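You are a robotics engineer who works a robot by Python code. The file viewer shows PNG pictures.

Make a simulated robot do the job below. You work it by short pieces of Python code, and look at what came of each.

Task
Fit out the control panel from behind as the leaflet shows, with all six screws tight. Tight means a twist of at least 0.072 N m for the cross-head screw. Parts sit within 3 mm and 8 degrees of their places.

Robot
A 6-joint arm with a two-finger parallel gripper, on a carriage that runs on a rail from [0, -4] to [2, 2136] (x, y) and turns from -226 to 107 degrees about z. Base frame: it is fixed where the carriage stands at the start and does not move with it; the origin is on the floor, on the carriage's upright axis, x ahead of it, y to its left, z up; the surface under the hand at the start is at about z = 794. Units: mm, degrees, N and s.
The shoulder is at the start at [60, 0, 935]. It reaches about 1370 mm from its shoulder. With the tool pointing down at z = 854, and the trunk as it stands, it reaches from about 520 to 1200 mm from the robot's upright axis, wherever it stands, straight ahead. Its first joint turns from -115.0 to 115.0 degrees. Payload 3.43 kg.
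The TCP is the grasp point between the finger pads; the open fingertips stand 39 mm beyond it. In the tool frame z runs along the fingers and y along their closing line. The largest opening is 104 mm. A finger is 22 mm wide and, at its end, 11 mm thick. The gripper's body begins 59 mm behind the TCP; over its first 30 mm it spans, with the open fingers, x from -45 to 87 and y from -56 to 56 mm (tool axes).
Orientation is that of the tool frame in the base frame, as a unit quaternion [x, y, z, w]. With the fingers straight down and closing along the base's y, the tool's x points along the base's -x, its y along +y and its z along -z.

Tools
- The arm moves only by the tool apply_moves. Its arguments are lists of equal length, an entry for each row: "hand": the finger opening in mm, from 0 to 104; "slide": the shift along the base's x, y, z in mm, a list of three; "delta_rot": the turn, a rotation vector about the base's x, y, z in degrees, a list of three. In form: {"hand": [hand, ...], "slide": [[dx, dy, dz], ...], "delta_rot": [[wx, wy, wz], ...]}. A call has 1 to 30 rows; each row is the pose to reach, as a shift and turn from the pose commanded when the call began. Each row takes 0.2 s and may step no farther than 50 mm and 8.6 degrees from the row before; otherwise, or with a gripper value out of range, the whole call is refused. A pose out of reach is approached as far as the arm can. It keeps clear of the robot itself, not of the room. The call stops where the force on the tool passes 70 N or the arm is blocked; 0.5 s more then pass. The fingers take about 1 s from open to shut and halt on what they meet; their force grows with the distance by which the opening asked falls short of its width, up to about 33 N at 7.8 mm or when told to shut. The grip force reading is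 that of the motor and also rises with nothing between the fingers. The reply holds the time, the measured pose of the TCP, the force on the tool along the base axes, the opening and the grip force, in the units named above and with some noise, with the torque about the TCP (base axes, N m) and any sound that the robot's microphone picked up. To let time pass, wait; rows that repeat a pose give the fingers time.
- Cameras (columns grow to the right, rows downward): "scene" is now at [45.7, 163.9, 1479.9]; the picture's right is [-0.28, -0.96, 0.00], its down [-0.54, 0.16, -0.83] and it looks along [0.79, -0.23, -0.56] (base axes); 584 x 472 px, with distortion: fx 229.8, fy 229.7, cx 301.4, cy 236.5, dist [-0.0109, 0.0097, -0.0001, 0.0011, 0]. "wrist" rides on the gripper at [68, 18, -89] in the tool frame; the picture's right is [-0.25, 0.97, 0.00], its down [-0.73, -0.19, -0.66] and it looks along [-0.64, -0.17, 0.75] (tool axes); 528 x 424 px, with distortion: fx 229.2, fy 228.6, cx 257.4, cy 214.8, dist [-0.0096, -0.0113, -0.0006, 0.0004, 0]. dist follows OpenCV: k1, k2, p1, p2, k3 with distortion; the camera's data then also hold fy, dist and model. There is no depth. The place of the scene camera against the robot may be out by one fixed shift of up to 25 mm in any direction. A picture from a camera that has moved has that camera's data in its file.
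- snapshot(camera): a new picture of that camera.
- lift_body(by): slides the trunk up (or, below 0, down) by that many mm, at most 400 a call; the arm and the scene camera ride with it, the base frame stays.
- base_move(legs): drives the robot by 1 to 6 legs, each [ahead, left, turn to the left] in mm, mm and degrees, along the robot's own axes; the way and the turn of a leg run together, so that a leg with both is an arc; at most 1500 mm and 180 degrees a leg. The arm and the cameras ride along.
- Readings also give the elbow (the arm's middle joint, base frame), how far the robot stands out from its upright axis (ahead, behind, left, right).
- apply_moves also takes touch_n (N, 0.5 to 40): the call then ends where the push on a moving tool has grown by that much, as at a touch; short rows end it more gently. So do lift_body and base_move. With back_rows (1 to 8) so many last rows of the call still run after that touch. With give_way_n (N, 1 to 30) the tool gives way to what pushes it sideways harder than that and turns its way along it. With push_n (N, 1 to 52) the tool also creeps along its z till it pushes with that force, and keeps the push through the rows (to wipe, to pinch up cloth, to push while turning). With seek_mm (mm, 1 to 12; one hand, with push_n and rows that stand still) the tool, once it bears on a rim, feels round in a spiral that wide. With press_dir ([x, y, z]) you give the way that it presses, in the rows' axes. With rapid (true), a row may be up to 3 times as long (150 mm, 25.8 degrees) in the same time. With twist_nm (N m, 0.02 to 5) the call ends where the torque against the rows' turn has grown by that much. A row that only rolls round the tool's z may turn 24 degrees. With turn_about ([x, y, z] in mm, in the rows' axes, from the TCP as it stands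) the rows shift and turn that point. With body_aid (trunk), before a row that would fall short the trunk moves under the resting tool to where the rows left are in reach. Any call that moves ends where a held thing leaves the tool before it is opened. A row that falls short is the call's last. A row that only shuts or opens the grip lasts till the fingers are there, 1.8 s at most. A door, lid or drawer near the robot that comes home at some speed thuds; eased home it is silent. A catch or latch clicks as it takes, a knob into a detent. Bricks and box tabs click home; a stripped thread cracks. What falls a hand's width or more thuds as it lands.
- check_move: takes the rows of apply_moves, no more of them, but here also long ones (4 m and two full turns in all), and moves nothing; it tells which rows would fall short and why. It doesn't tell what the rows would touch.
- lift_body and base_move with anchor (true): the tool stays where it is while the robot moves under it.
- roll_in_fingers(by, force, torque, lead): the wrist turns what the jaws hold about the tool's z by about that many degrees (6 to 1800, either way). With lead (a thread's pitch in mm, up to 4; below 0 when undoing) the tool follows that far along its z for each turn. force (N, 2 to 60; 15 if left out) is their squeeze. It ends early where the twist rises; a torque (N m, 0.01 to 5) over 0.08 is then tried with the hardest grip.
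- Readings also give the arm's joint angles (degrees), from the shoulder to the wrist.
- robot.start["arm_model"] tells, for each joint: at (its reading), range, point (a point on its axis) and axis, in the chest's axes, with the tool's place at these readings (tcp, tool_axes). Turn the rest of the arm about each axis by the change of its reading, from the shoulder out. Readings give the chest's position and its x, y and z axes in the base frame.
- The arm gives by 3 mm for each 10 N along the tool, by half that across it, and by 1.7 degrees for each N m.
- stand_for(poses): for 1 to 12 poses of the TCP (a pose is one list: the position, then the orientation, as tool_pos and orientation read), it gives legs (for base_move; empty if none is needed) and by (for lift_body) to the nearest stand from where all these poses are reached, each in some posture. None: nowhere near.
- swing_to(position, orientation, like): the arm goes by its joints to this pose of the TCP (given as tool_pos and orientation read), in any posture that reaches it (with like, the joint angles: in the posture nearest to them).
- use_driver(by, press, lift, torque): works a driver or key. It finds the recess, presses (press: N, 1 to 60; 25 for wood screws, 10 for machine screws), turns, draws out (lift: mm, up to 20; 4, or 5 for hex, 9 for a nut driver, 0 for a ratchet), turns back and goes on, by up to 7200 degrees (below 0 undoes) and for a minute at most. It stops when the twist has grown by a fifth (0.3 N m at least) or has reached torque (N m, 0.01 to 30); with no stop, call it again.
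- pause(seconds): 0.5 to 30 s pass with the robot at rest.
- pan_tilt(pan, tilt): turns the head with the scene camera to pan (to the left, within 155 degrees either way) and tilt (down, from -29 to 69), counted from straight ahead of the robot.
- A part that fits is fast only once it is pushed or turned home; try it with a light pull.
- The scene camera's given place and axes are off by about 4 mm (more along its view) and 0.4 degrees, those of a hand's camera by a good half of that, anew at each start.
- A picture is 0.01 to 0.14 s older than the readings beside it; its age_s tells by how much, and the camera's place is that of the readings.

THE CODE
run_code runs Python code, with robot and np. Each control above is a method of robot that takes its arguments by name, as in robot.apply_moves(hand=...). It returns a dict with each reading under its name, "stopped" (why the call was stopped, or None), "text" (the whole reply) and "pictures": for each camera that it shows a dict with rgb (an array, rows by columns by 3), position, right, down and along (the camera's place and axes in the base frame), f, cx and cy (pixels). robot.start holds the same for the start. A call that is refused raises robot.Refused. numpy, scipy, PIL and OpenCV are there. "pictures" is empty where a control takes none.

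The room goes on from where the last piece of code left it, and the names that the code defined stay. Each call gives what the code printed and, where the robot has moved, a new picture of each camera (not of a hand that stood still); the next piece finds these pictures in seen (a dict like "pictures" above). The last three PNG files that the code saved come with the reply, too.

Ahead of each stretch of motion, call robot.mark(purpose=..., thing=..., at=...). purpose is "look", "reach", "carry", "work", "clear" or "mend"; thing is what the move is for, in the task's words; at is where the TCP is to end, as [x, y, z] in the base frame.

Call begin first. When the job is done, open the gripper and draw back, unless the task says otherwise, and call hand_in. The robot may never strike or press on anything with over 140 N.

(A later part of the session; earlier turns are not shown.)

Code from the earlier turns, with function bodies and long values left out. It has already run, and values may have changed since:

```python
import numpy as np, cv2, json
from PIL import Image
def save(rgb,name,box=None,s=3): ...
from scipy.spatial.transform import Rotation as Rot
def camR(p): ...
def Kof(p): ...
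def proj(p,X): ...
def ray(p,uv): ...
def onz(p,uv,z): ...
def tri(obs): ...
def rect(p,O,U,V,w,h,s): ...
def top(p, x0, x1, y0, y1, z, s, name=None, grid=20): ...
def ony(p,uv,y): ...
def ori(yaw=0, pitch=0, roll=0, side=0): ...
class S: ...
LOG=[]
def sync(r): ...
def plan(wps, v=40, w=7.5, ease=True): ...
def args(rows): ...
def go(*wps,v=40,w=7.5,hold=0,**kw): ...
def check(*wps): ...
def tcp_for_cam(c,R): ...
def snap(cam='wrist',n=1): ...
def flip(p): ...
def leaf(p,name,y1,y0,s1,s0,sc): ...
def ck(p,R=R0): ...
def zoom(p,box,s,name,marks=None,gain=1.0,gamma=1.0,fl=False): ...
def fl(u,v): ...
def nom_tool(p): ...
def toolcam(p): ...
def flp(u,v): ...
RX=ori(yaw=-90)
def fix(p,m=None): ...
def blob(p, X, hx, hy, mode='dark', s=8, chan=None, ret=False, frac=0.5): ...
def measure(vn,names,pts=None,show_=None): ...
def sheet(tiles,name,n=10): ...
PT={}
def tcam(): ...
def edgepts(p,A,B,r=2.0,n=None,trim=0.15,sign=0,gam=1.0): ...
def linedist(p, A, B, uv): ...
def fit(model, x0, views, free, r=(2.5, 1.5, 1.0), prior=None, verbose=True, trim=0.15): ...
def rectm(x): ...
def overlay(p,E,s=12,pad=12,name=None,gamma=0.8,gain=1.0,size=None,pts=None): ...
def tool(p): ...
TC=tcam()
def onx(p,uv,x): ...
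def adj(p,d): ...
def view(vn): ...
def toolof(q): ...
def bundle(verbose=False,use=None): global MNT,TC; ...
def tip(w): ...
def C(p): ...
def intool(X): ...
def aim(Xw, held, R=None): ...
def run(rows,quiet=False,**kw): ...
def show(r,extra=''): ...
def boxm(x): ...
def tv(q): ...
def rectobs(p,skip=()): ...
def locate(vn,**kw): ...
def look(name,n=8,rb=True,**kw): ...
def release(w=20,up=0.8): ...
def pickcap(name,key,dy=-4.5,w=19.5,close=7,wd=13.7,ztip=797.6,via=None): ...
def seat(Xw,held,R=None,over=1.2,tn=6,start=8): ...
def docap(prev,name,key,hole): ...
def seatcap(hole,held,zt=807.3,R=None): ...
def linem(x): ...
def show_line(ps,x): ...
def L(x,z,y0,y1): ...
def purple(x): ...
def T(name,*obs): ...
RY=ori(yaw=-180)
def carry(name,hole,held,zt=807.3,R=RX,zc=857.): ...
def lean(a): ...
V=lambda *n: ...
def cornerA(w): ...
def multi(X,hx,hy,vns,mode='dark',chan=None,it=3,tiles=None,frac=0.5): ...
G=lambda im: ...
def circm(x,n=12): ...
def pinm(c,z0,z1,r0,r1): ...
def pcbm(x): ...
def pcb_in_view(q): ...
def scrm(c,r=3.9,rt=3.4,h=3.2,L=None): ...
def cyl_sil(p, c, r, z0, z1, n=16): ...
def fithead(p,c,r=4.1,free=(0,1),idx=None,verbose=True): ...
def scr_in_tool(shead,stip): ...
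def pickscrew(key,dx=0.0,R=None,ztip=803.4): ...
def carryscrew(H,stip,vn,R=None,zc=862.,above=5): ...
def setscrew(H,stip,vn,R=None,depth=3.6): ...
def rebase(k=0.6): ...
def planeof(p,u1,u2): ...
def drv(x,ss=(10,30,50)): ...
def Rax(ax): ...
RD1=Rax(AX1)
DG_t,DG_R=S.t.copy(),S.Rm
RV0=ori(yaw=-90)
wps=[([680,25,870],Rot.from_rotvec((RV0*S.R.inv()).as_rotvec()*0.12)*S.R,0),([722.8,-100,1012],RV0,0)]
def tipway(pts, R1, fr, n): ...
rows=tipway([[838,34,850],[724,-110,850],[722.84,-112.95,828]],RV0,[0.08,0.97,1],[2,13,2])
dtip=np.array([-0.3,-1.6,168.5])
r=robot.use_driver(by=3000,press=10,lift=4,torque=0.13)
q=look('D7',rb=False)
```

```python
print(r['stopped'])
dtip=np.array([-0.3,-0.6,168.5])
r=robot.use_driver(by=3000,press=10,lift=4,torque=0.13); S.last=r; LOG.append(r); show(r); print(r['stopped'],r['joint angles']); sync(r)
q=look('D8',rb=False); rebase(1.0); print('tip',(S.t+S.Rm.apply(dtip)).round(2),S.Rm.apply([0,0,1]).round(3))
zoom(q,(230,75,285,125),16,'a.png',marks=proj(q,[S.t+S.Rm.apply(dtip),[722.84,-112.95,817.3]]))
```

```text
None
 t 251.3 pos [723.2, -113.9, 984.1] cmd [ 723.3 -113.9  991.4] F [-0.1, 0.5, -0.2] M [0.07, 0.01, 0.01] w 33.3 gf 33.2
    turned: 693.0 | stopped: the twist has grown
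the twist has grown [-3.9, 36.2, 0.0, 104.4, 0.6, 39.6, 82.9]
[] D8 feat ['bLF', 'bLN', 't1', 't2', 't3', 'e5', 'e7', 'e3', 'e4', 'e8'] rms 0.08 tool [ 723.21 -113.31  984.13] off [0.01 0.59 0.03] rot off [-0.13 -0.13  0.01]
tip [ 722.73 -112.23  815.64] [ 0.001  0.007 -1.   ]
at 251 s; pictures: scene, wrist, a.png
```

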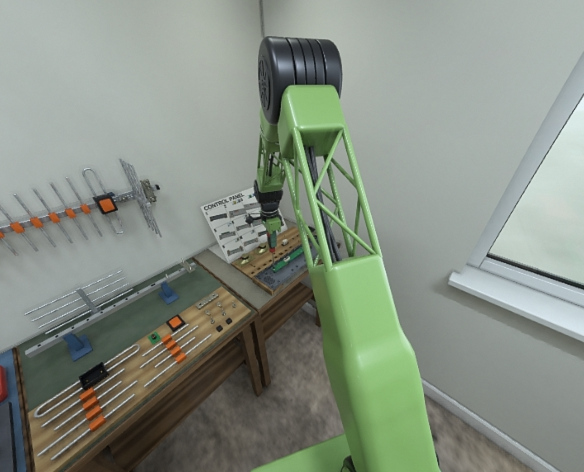

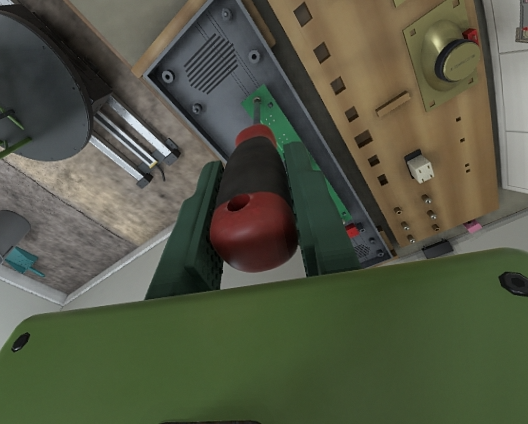

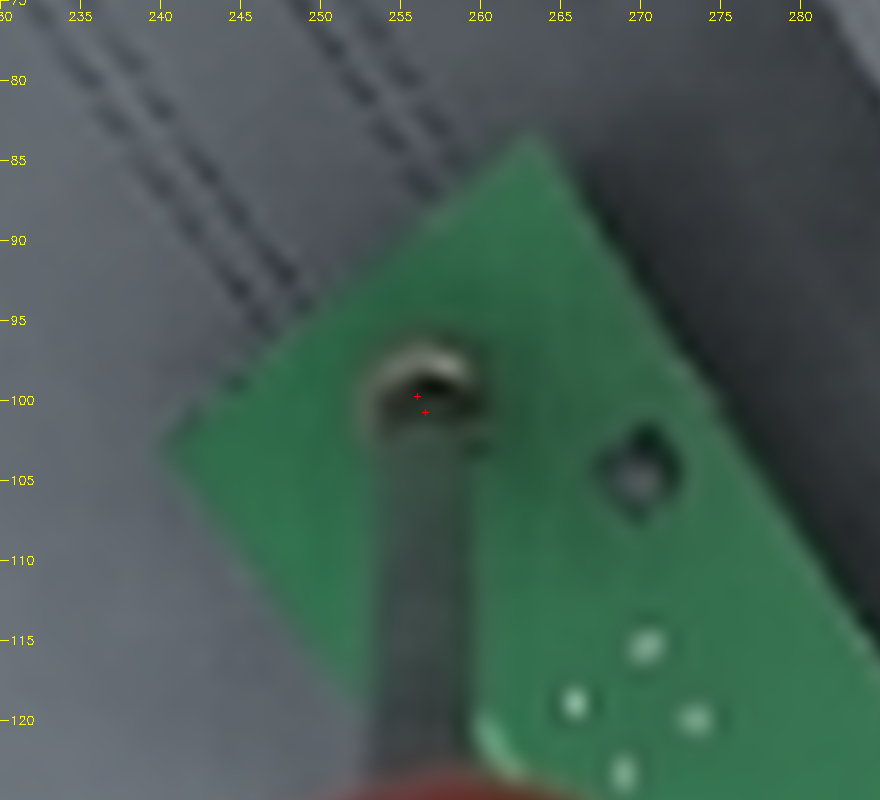

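```python
dtip=np.array([-0.2,-0.1,168.5])
def yawof(R): x=R.apply([1,0,0]); return np.degrees(np.arctan2(-x[1],-x[0]))
print(yawof(S.R))
robot.mark(purpose='carry',thing='screwdriver',at=[722.7,-320.9,996])
t0=S.p+S.R.apply(dtip)
rows=tipway([t0+[0,0,8],[722.8,-122,842],[722.7,-312,842],[722.72,-320.95,827]],RV0,[0,0.05,1,1],[1,1,5,2])
r=run(rows)
q=look('D9'); print('tip',(S.t+S.Rm.apply(dtip)).round(2))
zoom(q,(235,80,280,120),20,'a.png',marks=proj(q,[S.t+S.Rm.apply(dtip),[722.72,-320.95,820.8]]))
```

```text
-112.73927948863349
 t 253.6 pos [722.1, -319.6, 995.2] cmd [ 722.8 -320.8  995.5] F [0.5, 0.1, -0.7] M [-0.03, 0.02, 0.0] w 33.3 gf 33.0
[] D9 feat ['sF', 't2', 't3', 'j3', 'j4', 'e8'] rms 0.07 tool [ 722.86 -320.51  995.47] off [ 0.04  0.24 -0.03] rot off [-0.39  0.27  0.24]
tip [ 721.97 -321.85  826.98]
at 254 s; pictures: scene, wrist, a.png
```

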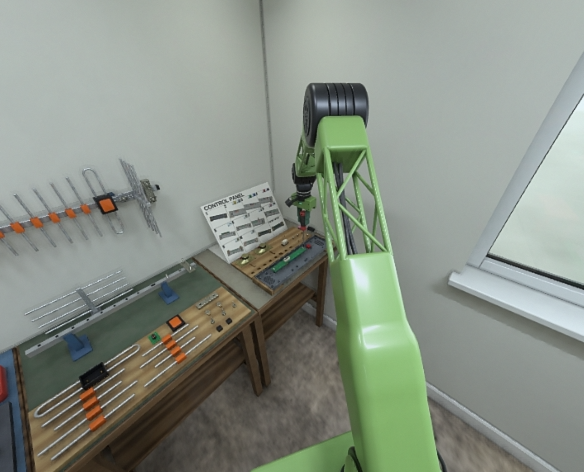

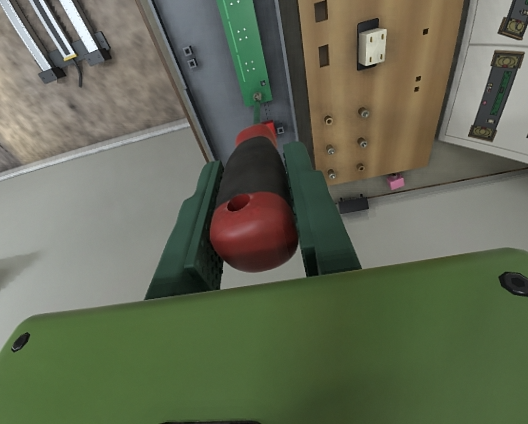

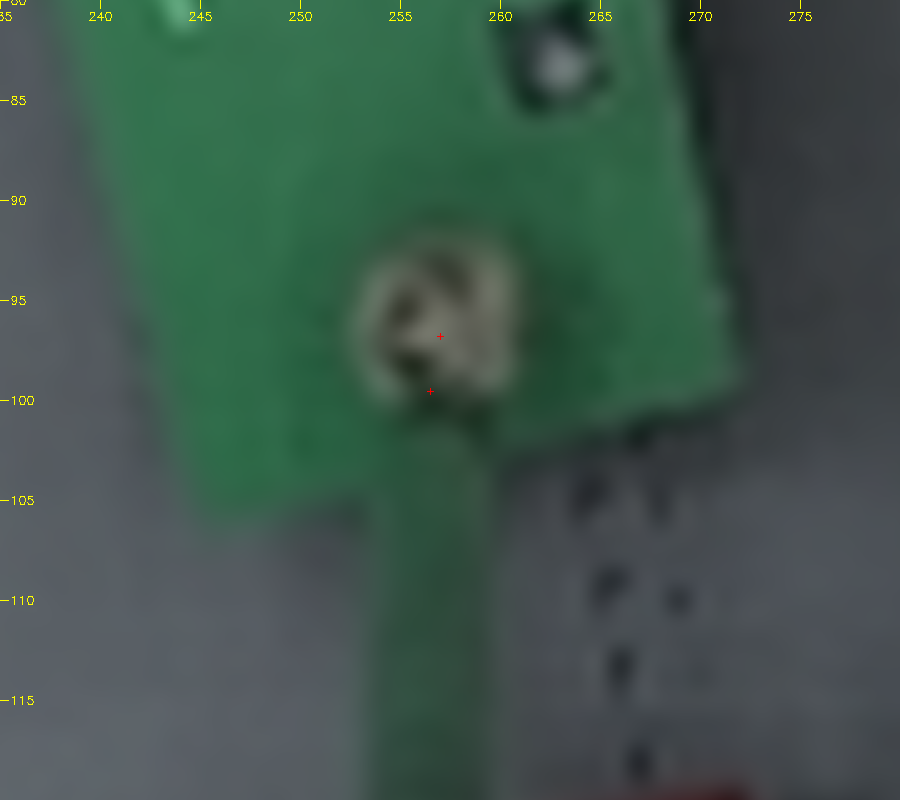

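```python
def drive(name,vn,head,maxcalls=3,torque=0.13):
    robot.mark(purpose='work',thing=name,at=[float(head[0]),float(head[1]),float(head[2]+163)])
    tot=0
    for i in range(maxcalls):
        r=robot.use_driver(by=3000,press=10,lift=4,torque=torque); S.last=r; LOG.append(r); show(r); sync(r)
        q=look(vn+str(i),rb=False); rebase(1.0); t=S.t+S.Rm.apply(dtip); print('tip',t.round(2),S.Rm.apply([0,0,1]).round(3),'j7',r['joint angles'][-1])
        if r['stopped'] or np.linalg.norm((t-head)[:2])>2.2 or 'amiss' in r['text']: break
    zoom(q,(230,75,285,125),14,'a.png',marks=proj(q,[t,head-[0,0,3.4]]))
    return q,r
q,r=drive('right circuit board screw','Dr',np.array([722.72,-320.95,820.8]))
```

```text
t 316.3 pos [724.1, -319.9, 990.8] cmd [ 722.8 -320.6  995.5] F [0.9, 0.6, -0.3] M [-0.03, -0.03, -0.03] w 33.3 gf 32.3
    turned: 543.0
[] Dr0 feat ['bRR', 'bRN', 'bLF', 'bLN', 'sF', 'sN', 'e5', 'e2', 'j2', 'j3', 'j4', 'e3', 'e4'] rms 0.1 tool [ 723.08 -320.97  990.97] off [-1.02 -1.07  0.17] rot off [ 0.07 -0.01 -0.1 ]
tip [ 722.6  -321.03  822.47] [-0.002 -0.001 -1.   ] j7 134.4
 t 359.5 pos [723.3, -319.4, 983.0] cmd [ 723.1 -321.   991. ] F [0.5, 1.2, 0.8] M [0.02, -0.06, 0.01] w 33.3 gf 32.4
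    turned: 760.0 | stopped: the twist has grown
[] Dr1 feat ['bRN', 'sF', 'sN', 't1', 'e5', 'e2', 'e7', 'e3', 'e4'] rms 0.09 tool [ 723.37 -319.03  983.74] off [0.07 0.37 0.74] rot off [-0.03 -0.   -0.06]
tip [ 723.29 -321.25  815.26] [-0.001 -0.012 -1.   ] j7 -26.1
at 360 s; pictures: scene, wrist, a.png
```

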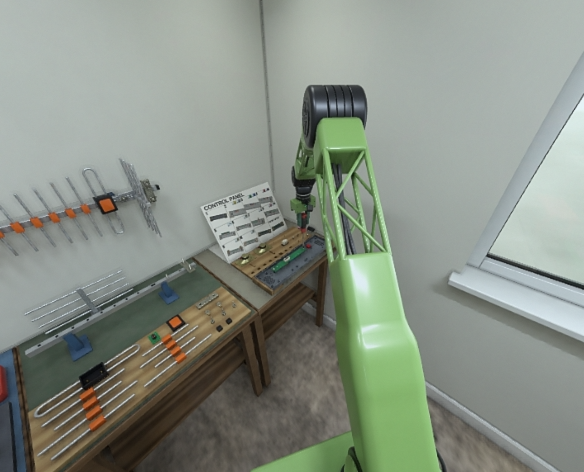

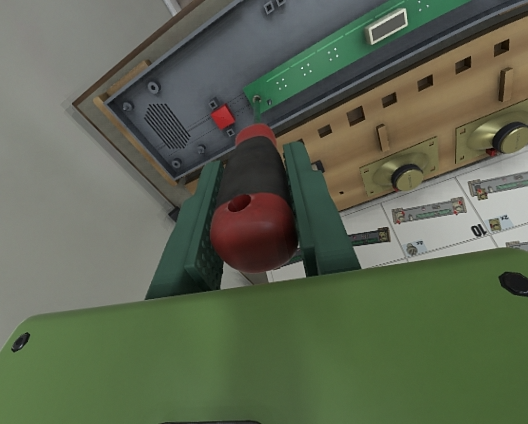

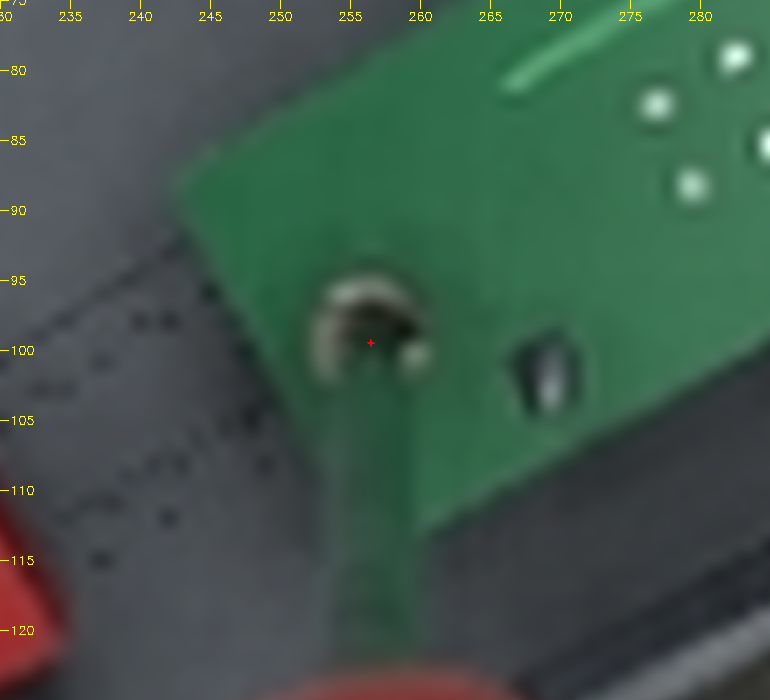

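```python
def swingrows(keys,vmax=46,wmax=8.3):
    # keys: (tip point, yaw, lean); smooth rows through them
    K=np.array([[*k[0],k[1],k[2]] for k in keys],float); s=np.linspace(0,len(K)-1,400)
    F=np.array([np.interp(s,np.arange(len(K)),K[:,j]) for j in range(5)]).T
    Rs=[Rot.from_euler('y',-f[4],degrees=True)*ori(yaw=f[3]) for f in F]; Ps=[f[:3]-R.apply(dtip) for f,R in zip(F,Rs)]
    c=np.r_[0,np.cumsum([max(np.linalg.norm(Ps[i+1]-Ps[i])/vmax,np.degrees((Rs[i+1]*Rs[i].inv()).magnitude())/wmax) for i in range(399)])]
    n=int(np.ceil(c[-1])); idx=[int(np.argmin(abs(c-c[-1]*k/n))) for k in range(1,n+1)]
    return [(Ps[i],Rs[i],S.h) for i in idx]
def putdriver(vn,target):
    robot.mark(purpose='carry',thing='screwdriver',at=[float(x) for x in target])
    t0=S.p+S.R.apply(dtip); y0=yawof(S.R); y0=y0-360 if y0>150 else y0
    tE=target+RD1.apply(dtip)
    rows=[(S.p+[0,0,9],S.R,S.h)]+swingrows([(t0+[0,0,9],y0,0),(t0+[0,8,42],y0+(-180-y0)*0.04,0),([780,-60,875],y0+(-180-y0)*0.72,35),([838,30,850],-177,78),(tE+[-2,0,16],-180,86)],wmax=8.0)+[(target+[-1,0,7],RD1,S.h)]
    rows=plan(rows,49,8.55)
    print(len(rows),robot.check_move(**args(rows[:30]))['text']); return rows
rows=putdriver('D10',DG_t)
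print([np.round(np.r_[p,p+R.apply(dtip)]).astype(int).tolist() for p,R,h in rows])
```

```text
27 every row is in reach
[[723, -319, 993, 723, -321, 824], [723, -310, 1026, 724, -310, 857], [719, -292, 1027, 728, -292, 859], [717, -277, 1028, 731, -277, 860], [713, -259, 1028, 735, -259, 861], [710, -241, 1028, 739, -242, 862], [708, -226, 1028, 743, -226, 863], [705, -208, 1028, 747, -209, 865], [702, -191, 1027, 751, -191, 866], [699, -175, 1026, 754, -176, 867], [696, -158, 1025, 758, -158, 868], [694, -140, 1023, 762, -140, 869], [692, -125, 1022, 766, -125, 870], [689, -107, 1020, 769, -107, 872], [687, -89, 1018, 773, -89, 873], [685, -71, 1015, 777, -71, 874], [682, -57, 1010, 782, -57, 874], [677, -45, 996, 790, -45, 871], [673, -33, 981, 797, -33, 868], [670, -22, 965, 805, -22, 864], [668, -10, 948, 812, -10, 861], [668, 2, 930, 820, 2, 858], [669, 13, 912, 827, 14, 855], [671, 24, 895, 834, 24, 852], [674, 31, 860, 840, 31, 833], [676, 33, 815, 844, 33, 803], [677, 31, 802, 845, 33, 794]]
at 360 s; pictures: scene, wrist
```

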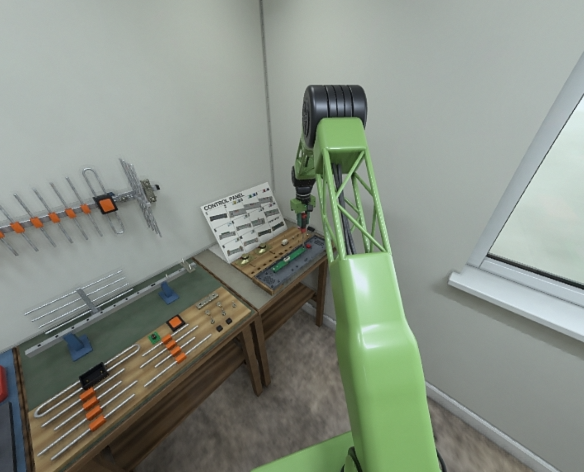

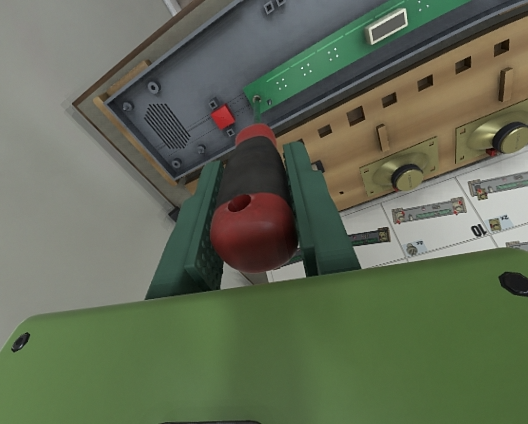

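```python
def slowend(rows,k=2):
    head,tail=rows[:-k],rows[-k:]; out=list(head); a=head[-1]
    for b in tail:
        out+=[((a[0]+b[0])/2,Rot.from_rotvec((b[1]*a[1].inv()).as_rotvec()/2)*a[1],b[2]),b]; a=b
    return out
r=run(slowend(rows))
q=look('D10')
r=go((DG_t+[0,0,-1.0],RD1,None,2),touch_n=3)
q=look('D11',rb=False)
zoom(q,(470,25,528,70),14,'a.png')
```

```text
t 365.8 pos [675.8, 31.8, 803.1] cmd [676.6  31.2 802.1] F [0.0, -0.1, -0.7] M [-0.01, 0.05, -0.01] w 33.3 gf 32.9
[] D10 feat ['bLF', 'bLN'] rms 0.02 tool [676.31  31.12 803.02] off [-0.29 -0.11  0.95] rot off [ 0.21  0.08 -0.44]
 t 367.4 pos [677.0, 29.7, 795.7] cmd [677.4  31.2 795.7] F [-0.9, 0.4, -0.4] M [0.03, 0.01, 0.0] w 33.3 gf 33.4
    stopped in row 5: the force on the tool changed by as much as was asked; the commanded pose now lies on the row's line, as far along as the tool got
[] D11 feat ['bLF', 'bLN'] rms 0.05 tool [676.77  29.65 794.89] off [-0.61 -1.57 -0.8 ] rot off [-0.18 -0.08  0.11]
at 367 s; pictures: scene, wrist, a.png
```

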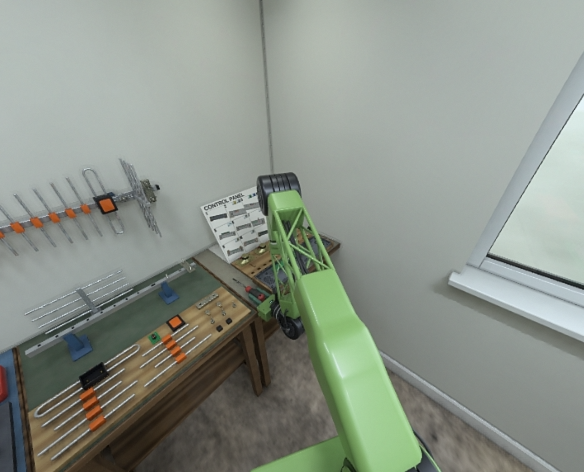

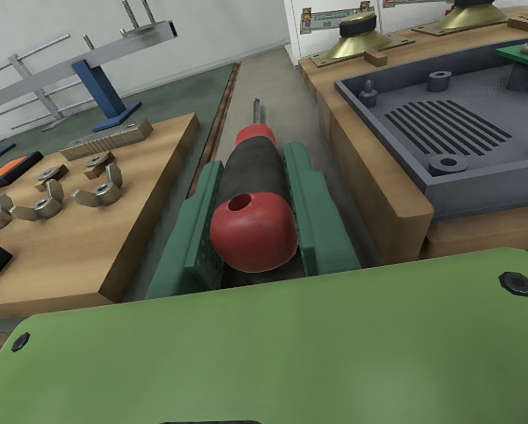

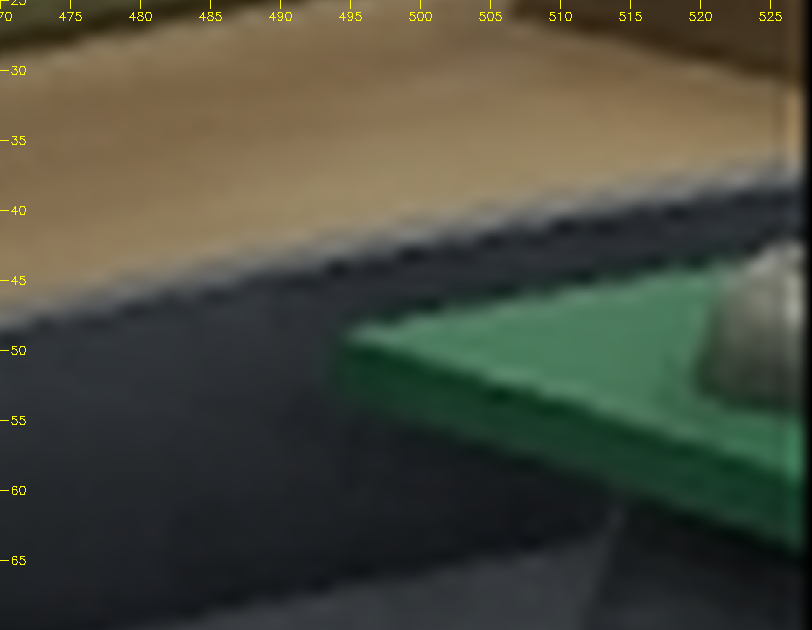

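```python
v1,v2,x1,k0,k4,gr=V('V1','V2','X1','K0','K4','Gred')
T('c1',(v2,(100+1127/4,595/4)),(v1,(338.3,181.3)))
T('c2',(v2,(100+1252/4,423/4)),(v1,(358.3,195.3)))
sw=fit(rectm,[840,-305.5,819,0,17.5,26],[(v1,None),(v2,None),(x1,None),(k0,None),(k4,None)],range(6),r=(3,1.5,1))
fg=fit(rectm,[840,-305.5,797,0,18,42],[(v1,[1]),(v2,[3,2]),(k0,[3,0]),(k4,[3,2]),(x1,[1]),(gr,[3])],[0,1,2,4,5],r=(3,1.5,1))
sheet([overlay(p,rectm(sw)+rectm(fg),size=500,pad=8) for p in (v1,v2,x1,k0,k4,gr)],'a.png',3)
```

```text
c1 [ 832.2 -319.8  817.9] err 0.8
c2 [ 849.1 -294.   818.7] err 0.0
fit [840.65, -306.96, 817.96, 0.02, 17.79, 25.78] rms 0.25 n 568
fit [839.66, -306.93, 795.33, 0.0, 18.11, 42.21] rms 0.18 n 298
at 367 s; pictures: a.png
```

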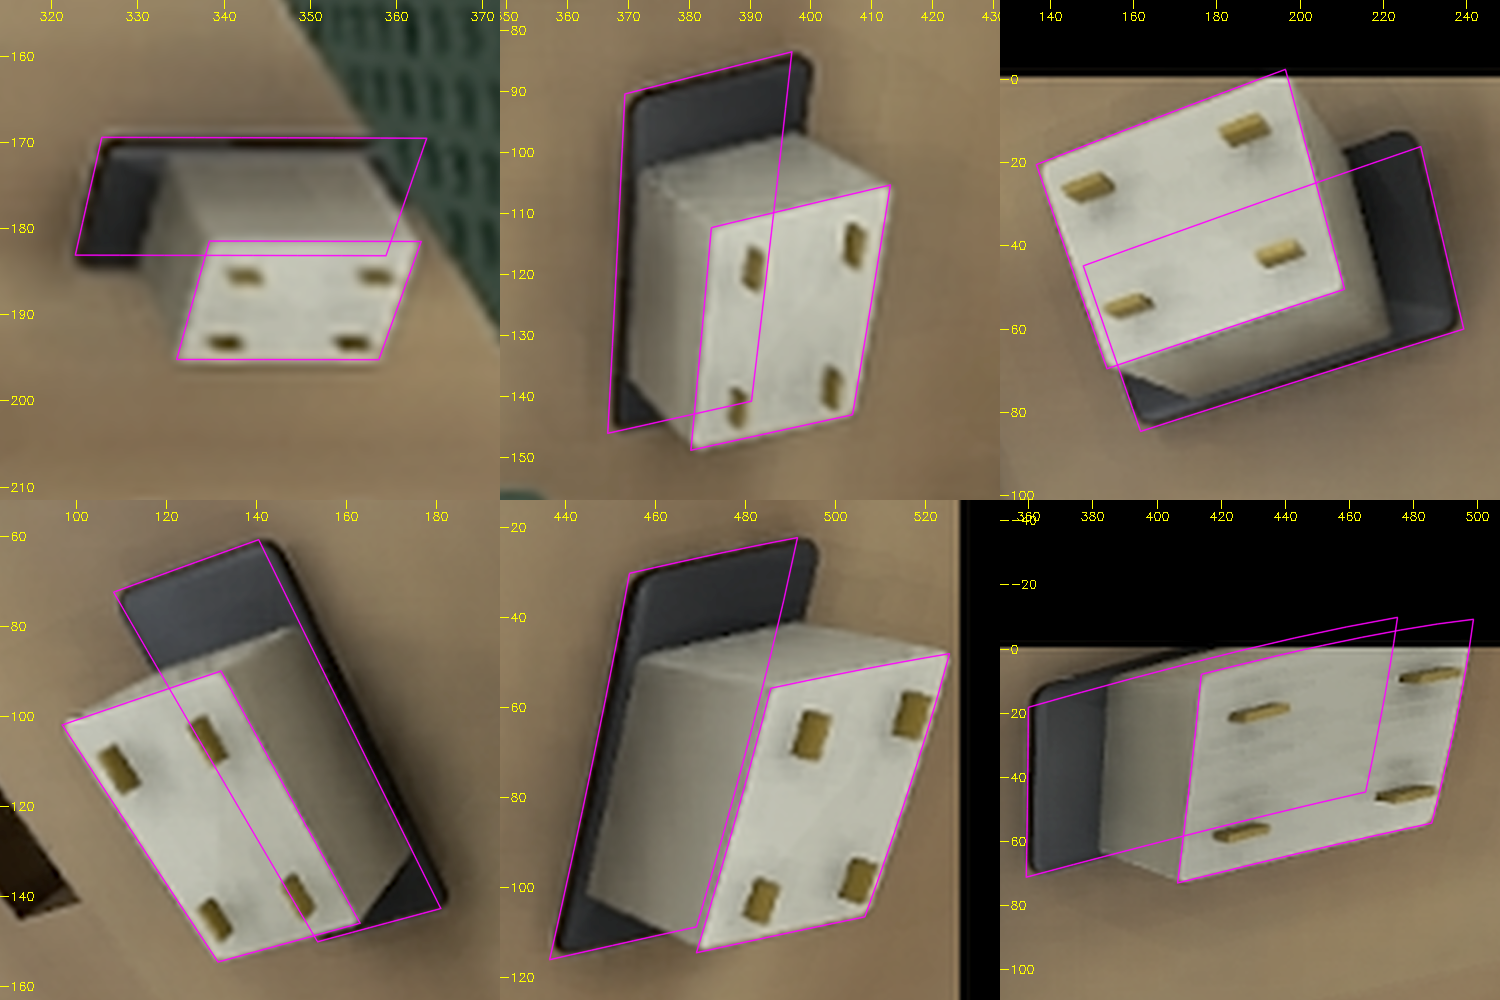

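```python
rebase(0.5)
robot.mark(purpose='clear',thing='screwdriver',at=[672,30,850])
r=go((S.p+[0,0,0.3],None,42))
q=look('D12',rb=False); print('driver tip',onx(q,[(257,100)],846).round(1))
e=np.array([840.65,-306.95,803.5+tip(18)])
robot.mark(purpose='reach',thing='switch',at=[float(x) for x in e])
p=S.p.copy(); Rs=S.R; rv=(RX*Rs.inv()).as_rotvec()
r=go((p+[-2,0,18],None,42,18),(p+[-3,0,55],Rot.from_rotvec(rv*0.06)*Rs,42),([720,-70,905],Rot.from_rotvec(rv*0.5)*Rs,36),(e+[-5,8,48],RX,27),(e+[0,0,24],RX,27,24),v=46,w=8.4)
q=look('S0')
c=fit(rectm,sw,[(q,[1,2,3])],[0,1,3],r=(2.5,1,1))
overlay(q,rectm(c),size=600,pad=20,name='a.png')
```

```text
t 368.0 pos [676.9, 30.2, 795.7] cmd [677.1  30.4 795.6] F [-0.5, -0.1, 0.0] M [-0.02, -0.02, -0.01] w 41.7 gf 0.0
[] D12 feat ['bLF', 'bLN'] rms 0.06 tool [676.9   30.11 794.75] off [-0.17 -0.33 -0.85] rot off [-0.1  -0.03  0.  ]
driver tip [[846.   32.  785.7]]
 t 372.6 pos [841.0, -305.9, 849.7] cmd [ 840.6 -307.   851.1] F [-0.4, 0.2, -0.8] M [-0.03, 0.01, -0.02] w 26.6 gf 0.0
[] S0 feat ['bRN', 'sF', 'sN', 't1', 't2', 't3', 'e7'] rms 0.09 tool [ 841.06 -306.89  850.78] off [ 0.41  0.06 -0.37] rot off [-0.09 -0.17 -0.05]
fit [840.6, -306.89, 817.96, -0.09, 17.79, 25.78] rms 0.13 n 70
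at 373 s; pictures: scene, wrist, a.png
```

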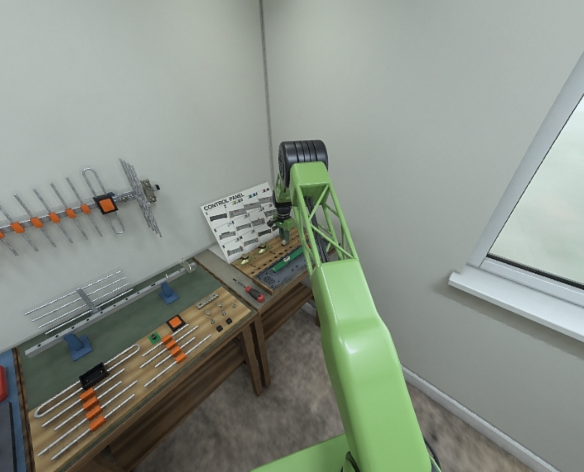

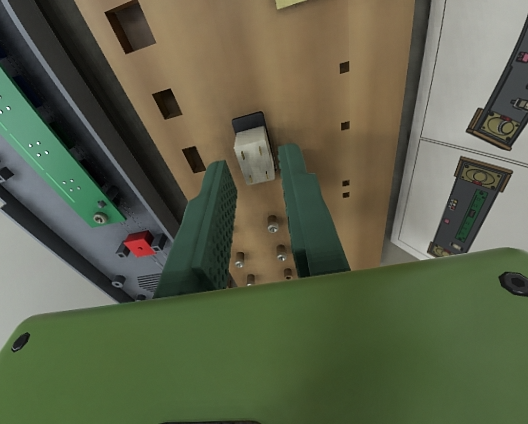

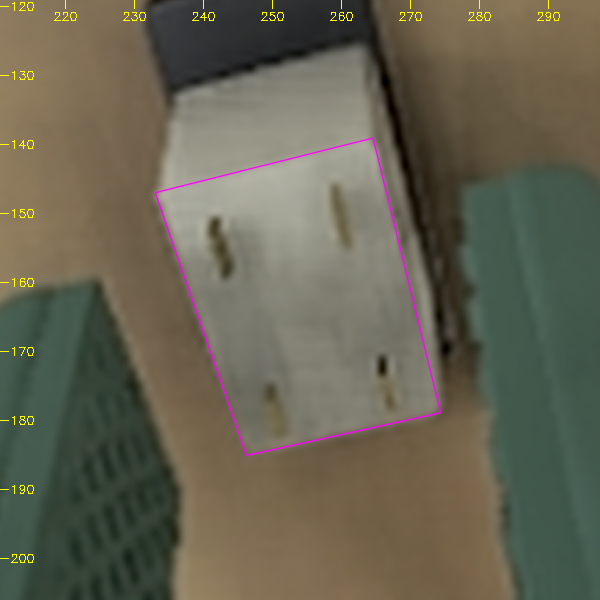

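```python
q=view('S0'); Image.fromarray(q['rgb']).resize((1056,848),Image.BICUBIC).save('a.png')
```

```text
at 373 s; pictures: a.png
```

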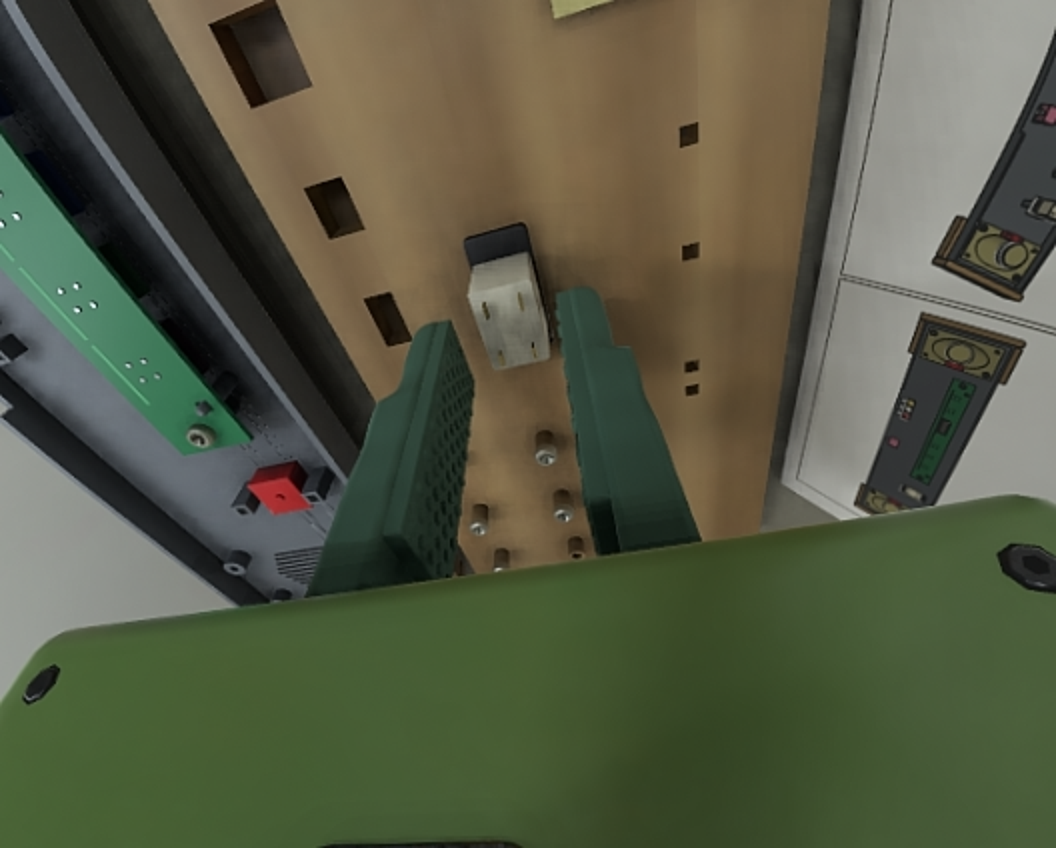

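```python
robot.mark(purpose='reach',thing='switch',at=[float(x) for x in e])
r=go((e+[0,0,8],RX,27,16),(e,RX,27,8),quiet=True)
r=go((None,None,0))
q=look('S1')
print(S.t)
cs=fit(rectm,c,[(q,[0,2,3])],[0,1,3])
print(intool(cs[:3]))
overlay(q,rectm(cs),size=700,pad=30,name='a.png')
```

```text
t 374.1 pos [840.6, -305.2, 825.3] cmd [ 840.6 -307.   827.1] F [0.0, 0.5, -0.5] M [-0.01, 0.02, -0.01] w 18.1 gf 32.8
    mean force: [0.1, 0.25, -0.02]
[] S1 feat ['sF', 'sN', 't1', 't2', 't3', 'e7', 'e8'] rms 0.12 tool [ 840.33 -306.1   826.68] off [-0.32  0.85 -0.46] rot off [-0.09 -0.17 -0.05]
[ 840.33443054 -306.09674992  826.68297416]
fit [840.4, -306.97, 817.96, 0.92, 17.79, 25.78] rms 0.41 n 64
[-0.8600299   0.04227399  8.72080395]
at 374 s; pictures: scene, wrist, a.png
```

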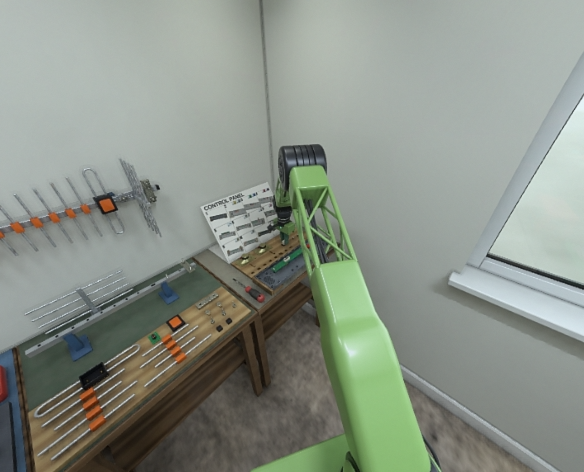

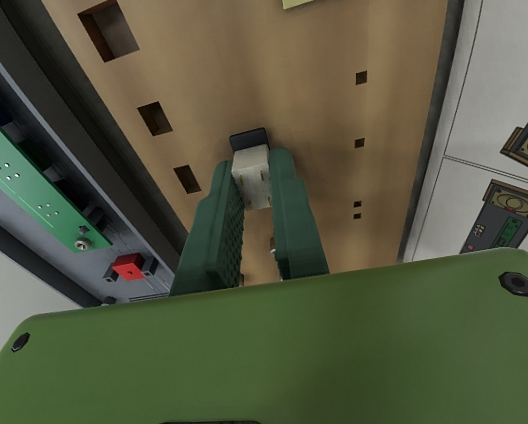

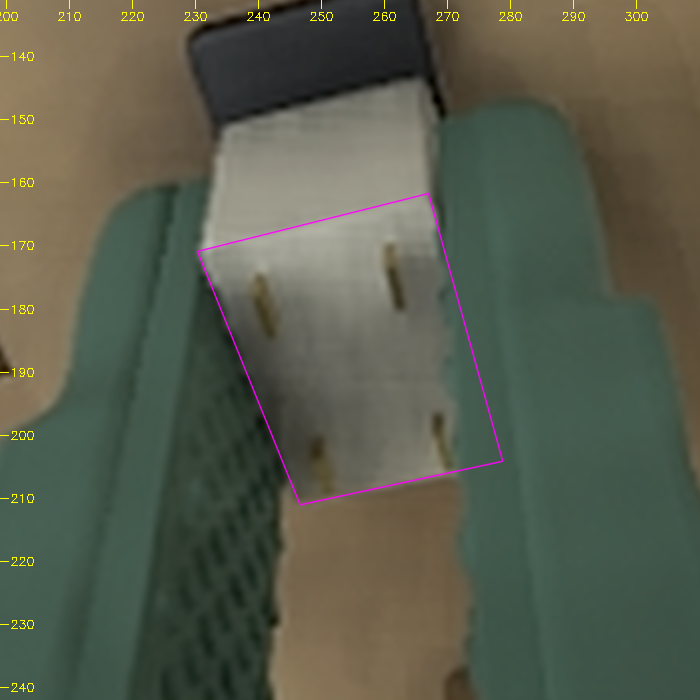

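```python
sw=np.array([-0.82,0,8.72]); swb=sw+[0,0,23.76]
SW=(PT['sF'][:3]+PT['sN'][:3])/2 if isinstance(PT['sF'],np.ndarray) else None
print(PT['sF'],SW)
SW=np.array([722.75,-364.93,812.35])
e=aim(SW+[0,0,12],swb,RY)
robot.mark(purpose='carry',thing='switch',at=[float(x) for x in e-[0,0,12]])
p=S.p.copy(); d=(e-p)*[1,1,0]
r=go((p+[0,0,12],None,None,6),quiet=False)
q=look('S2',rb=False)
zoom(q,(200,100,320,220),7,'a.png',gamma=0.7)
```

```text
[ 739.70841107 -364.96136447  812.31493072] [ 722.75345517 -364.92579307  812.34705152]
 t 374.9 pos [840.3, -306.3, 837.5] cmd [ 840.5 -306.4  838.9] F [-0.1, 0.9, -0.5] M [0.0, -0.01, 0.03] w 18.1 gf 33.2
[] S2 feat ['bRN', 'sF', 'sN', 't1', 't2', 't3', 'e7', 'e8'] rms 0.1 tool [ 840.4  -306.26  838.82] off [-0.06  0.17 -0.04] rot off [-0.04 -0.07 -0.01]
at 375 s; pictures: scene, wrist, a.png
```

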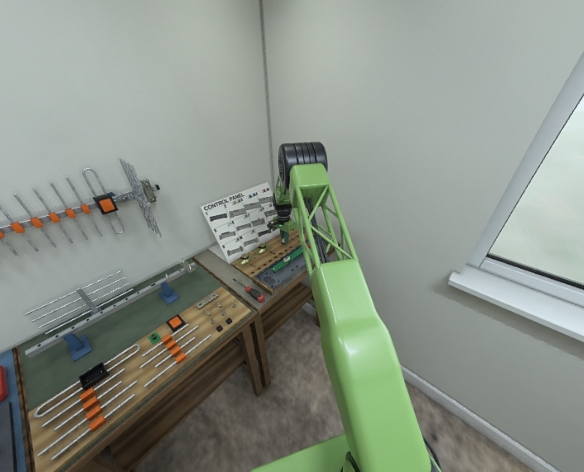

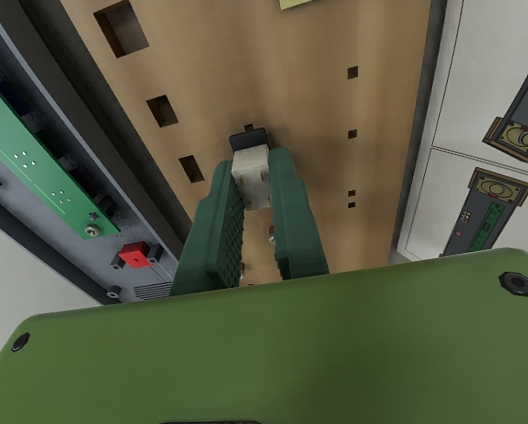

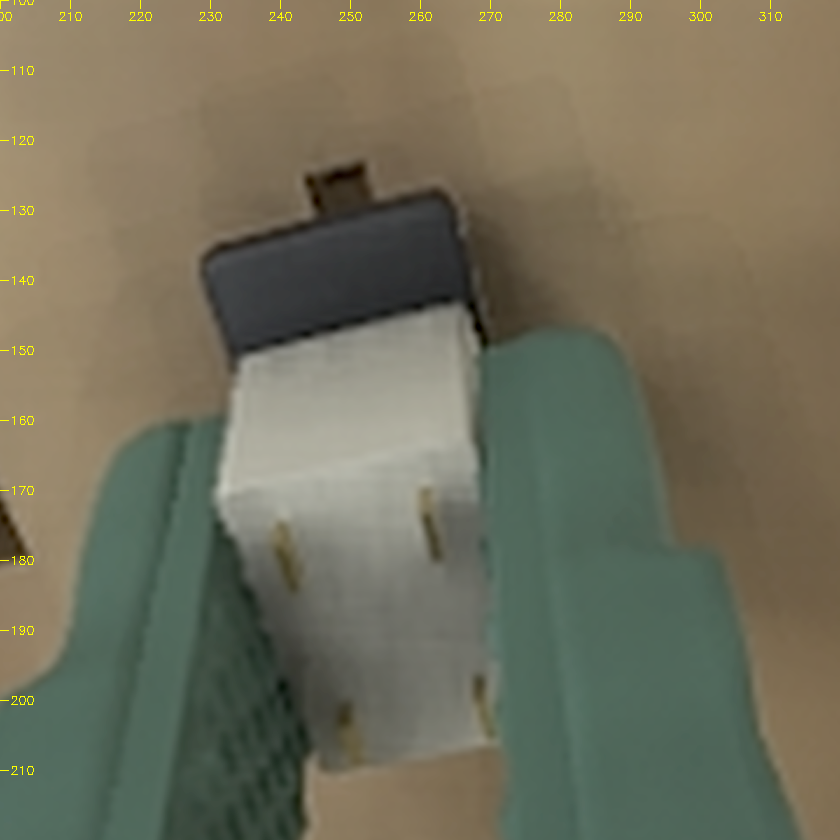

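```python
print(onz(q,[[247.8,123.8]],794.2))
p=S.p.copy(); d=(e-p)*[1,1,0]
r=go(([*(p+d*0.08)[:2],866],ori(yaw=-97),None),([*(e-d*0.04)[:2],868],RY,None),(e,RY,None,8),v=40)
q=look('S3')
print('flange bottom',S.t+S.Rm.apply(swb), S.Rm.as_matrix().round(3))
zoom(q,(200,100,320,220),7,'a.png',gamma=0.7,marks=proj(q,[PT['sF']]))
```

```text
[[ 840.91249075 -287.25854321  794.2       ]]
 t 378.3 pos [723.9, -366.0, 855.5] cmd [ 723.6 -364.9  856.8] F [0.0, 0.3, -0.5] M [0.03, -0.04, 0.05] w 18.1 gf 33.2
[] S3 feat ['bRR', 'bRN', 'e7', 'j2', 'j3'] rms 0.13 tool [ 724.11 -365.32  857.38] off [ 0.54 -0.39  0.55] rot off [ 0.14 -0.39  0.16]
flange bottom [ 723.50959953 -365.24597948  824.89975479] [[ 1.     0.003  0.007]
 [ 0.003 -1.     0.002]
 [ 0.007 -0.002 -1.   ]]
at 378 s; pictures: scene, wrist, a.png
```

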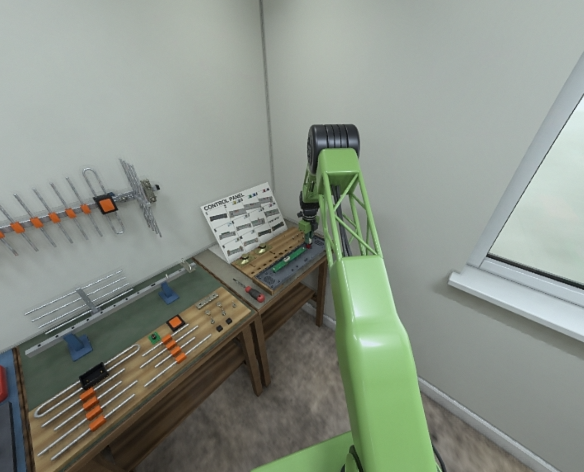

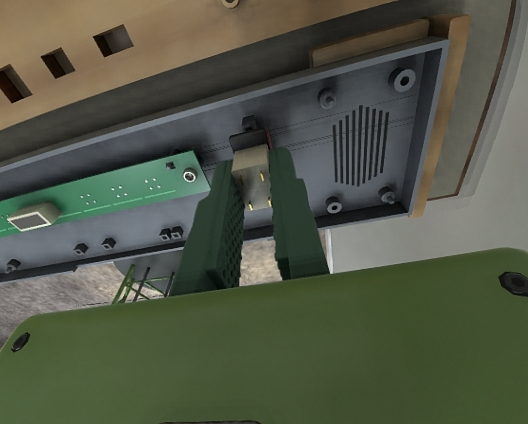

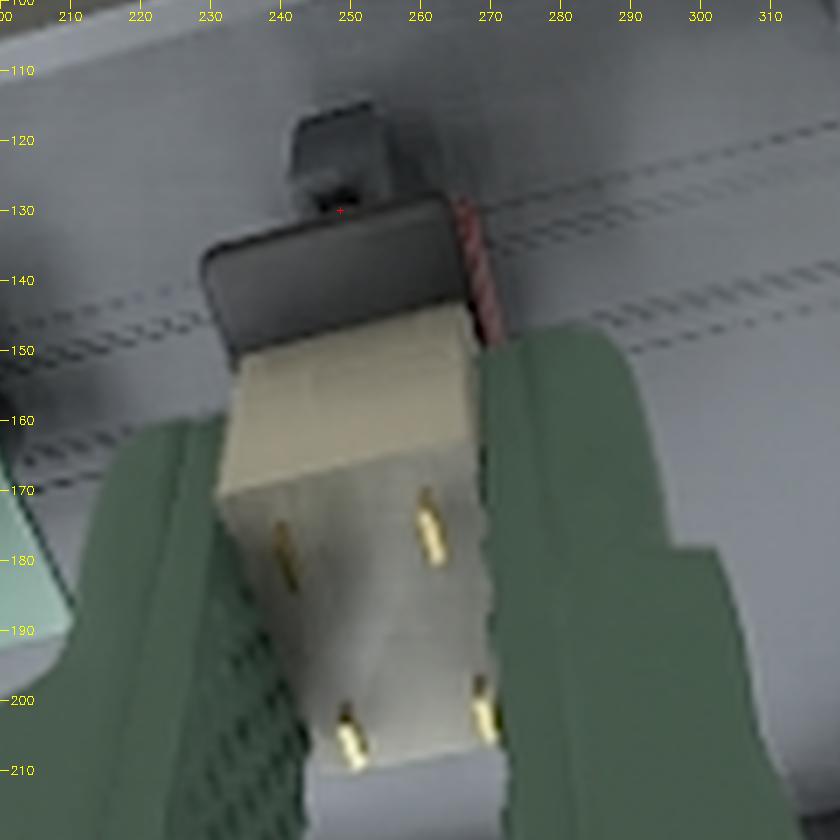

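```python
e=aim(SW,swb,RY)
r=go((e+[0,0,7],RY,None,3),(e+[0,0,-1],RY,None,2),touch_n=6,hold=1)
q=look('S4',rb=False)
print('flange bottom',S.t+S.Rm.apply(swb), SW)
zoom(q,(200,100,320,220),7,'a.png',gamma=0.7,marks=proj(q,[PT['sF']]))
```

```text
t 379.5 pos [724.7, -364.2, 849.5] cmd [ 723.6 -364.9  849.5] F [-0.1, 0.7, -0.7] M [0.06, 0.05, -0.03] w 18.1 gf 32.1
    stopped in row 4: the force on the tool changed by as much as was asked; the commanded pose now lies on the row's line, as far along as the tool got
[] S4 feat ['bRR', 'bRN', 'e7', 'j3'] rms 0.06 tool [ 724.23 -364.72  851.25] off [0.66 0.21 1.72] rot off [ 0.05 -0.07  0.04]
flange bottom [ 723.44602936 -364.6910051   818.77283248] [ 722.75 -364.93  812.35]
at 380 s; pictures: scene, wrist, a.png
```

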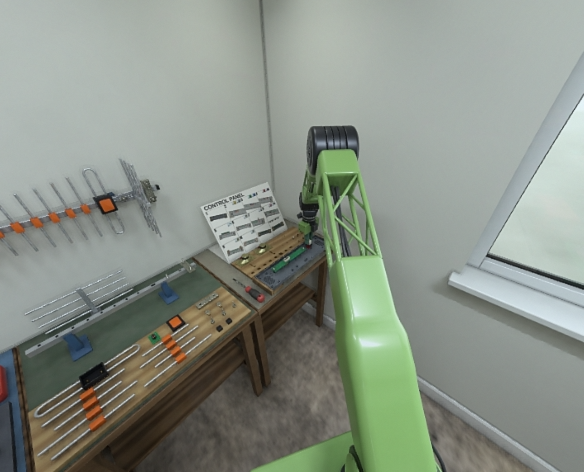

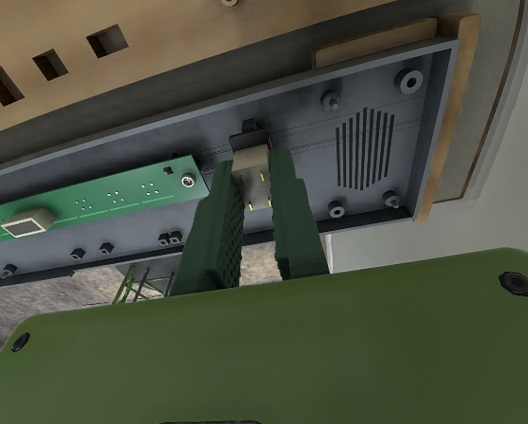

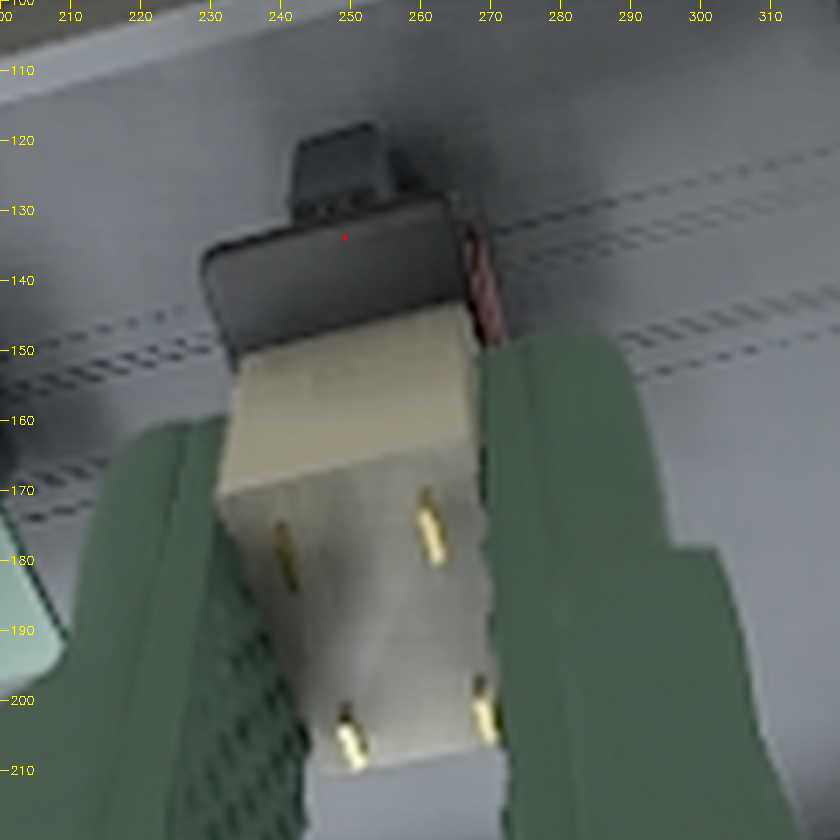

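```python
rebase(1.0)
e=aim(SW,swb,RY); print(e-S.p)
r=go((e+[-0.1,0,6.6],RY,None,3),(e+[-0.1,0,-1],RY,None,1.5),touch_n=8,hold=1)
q=look('S5',rb=False)
print('flange bottom',S.t+S.Rm.apply(swb), SW)
zoom(q,(200,100,320,220),7,'a.png',gamma=0.7,marks=proj(q,[PT['sF']]))
```

```text
[-0.65707664 -0.21279252 -6.42378195]
 t 381.6 pos [723.1, -365.1, 848.0] cmd [ 723.5 -364.9  848. ] F [0.0, 0.0, -1.2] M [0.03, 0.01, -0.07] w 18.1 gf 33.0
    stopped in row 8: the force on the tool changed by as much as was asked; the commanded pose now lies on the row's line, as far along as the tool got
[] S5 feat ['bRR', 'bRN', 'e7', 'j1', 'j3'] rms 0.08 tool [ 722.9  -364.79  848.2 ] off [-0.57  0.14  0.19] rot off [ 0.07 -0.24  0.01]
flange bottom [ 722.22070068 -364.74546959  815.71474688] [ 722.75 -364.93  812.35]
at 382 s; pictures: scene, wrist, a.png
```

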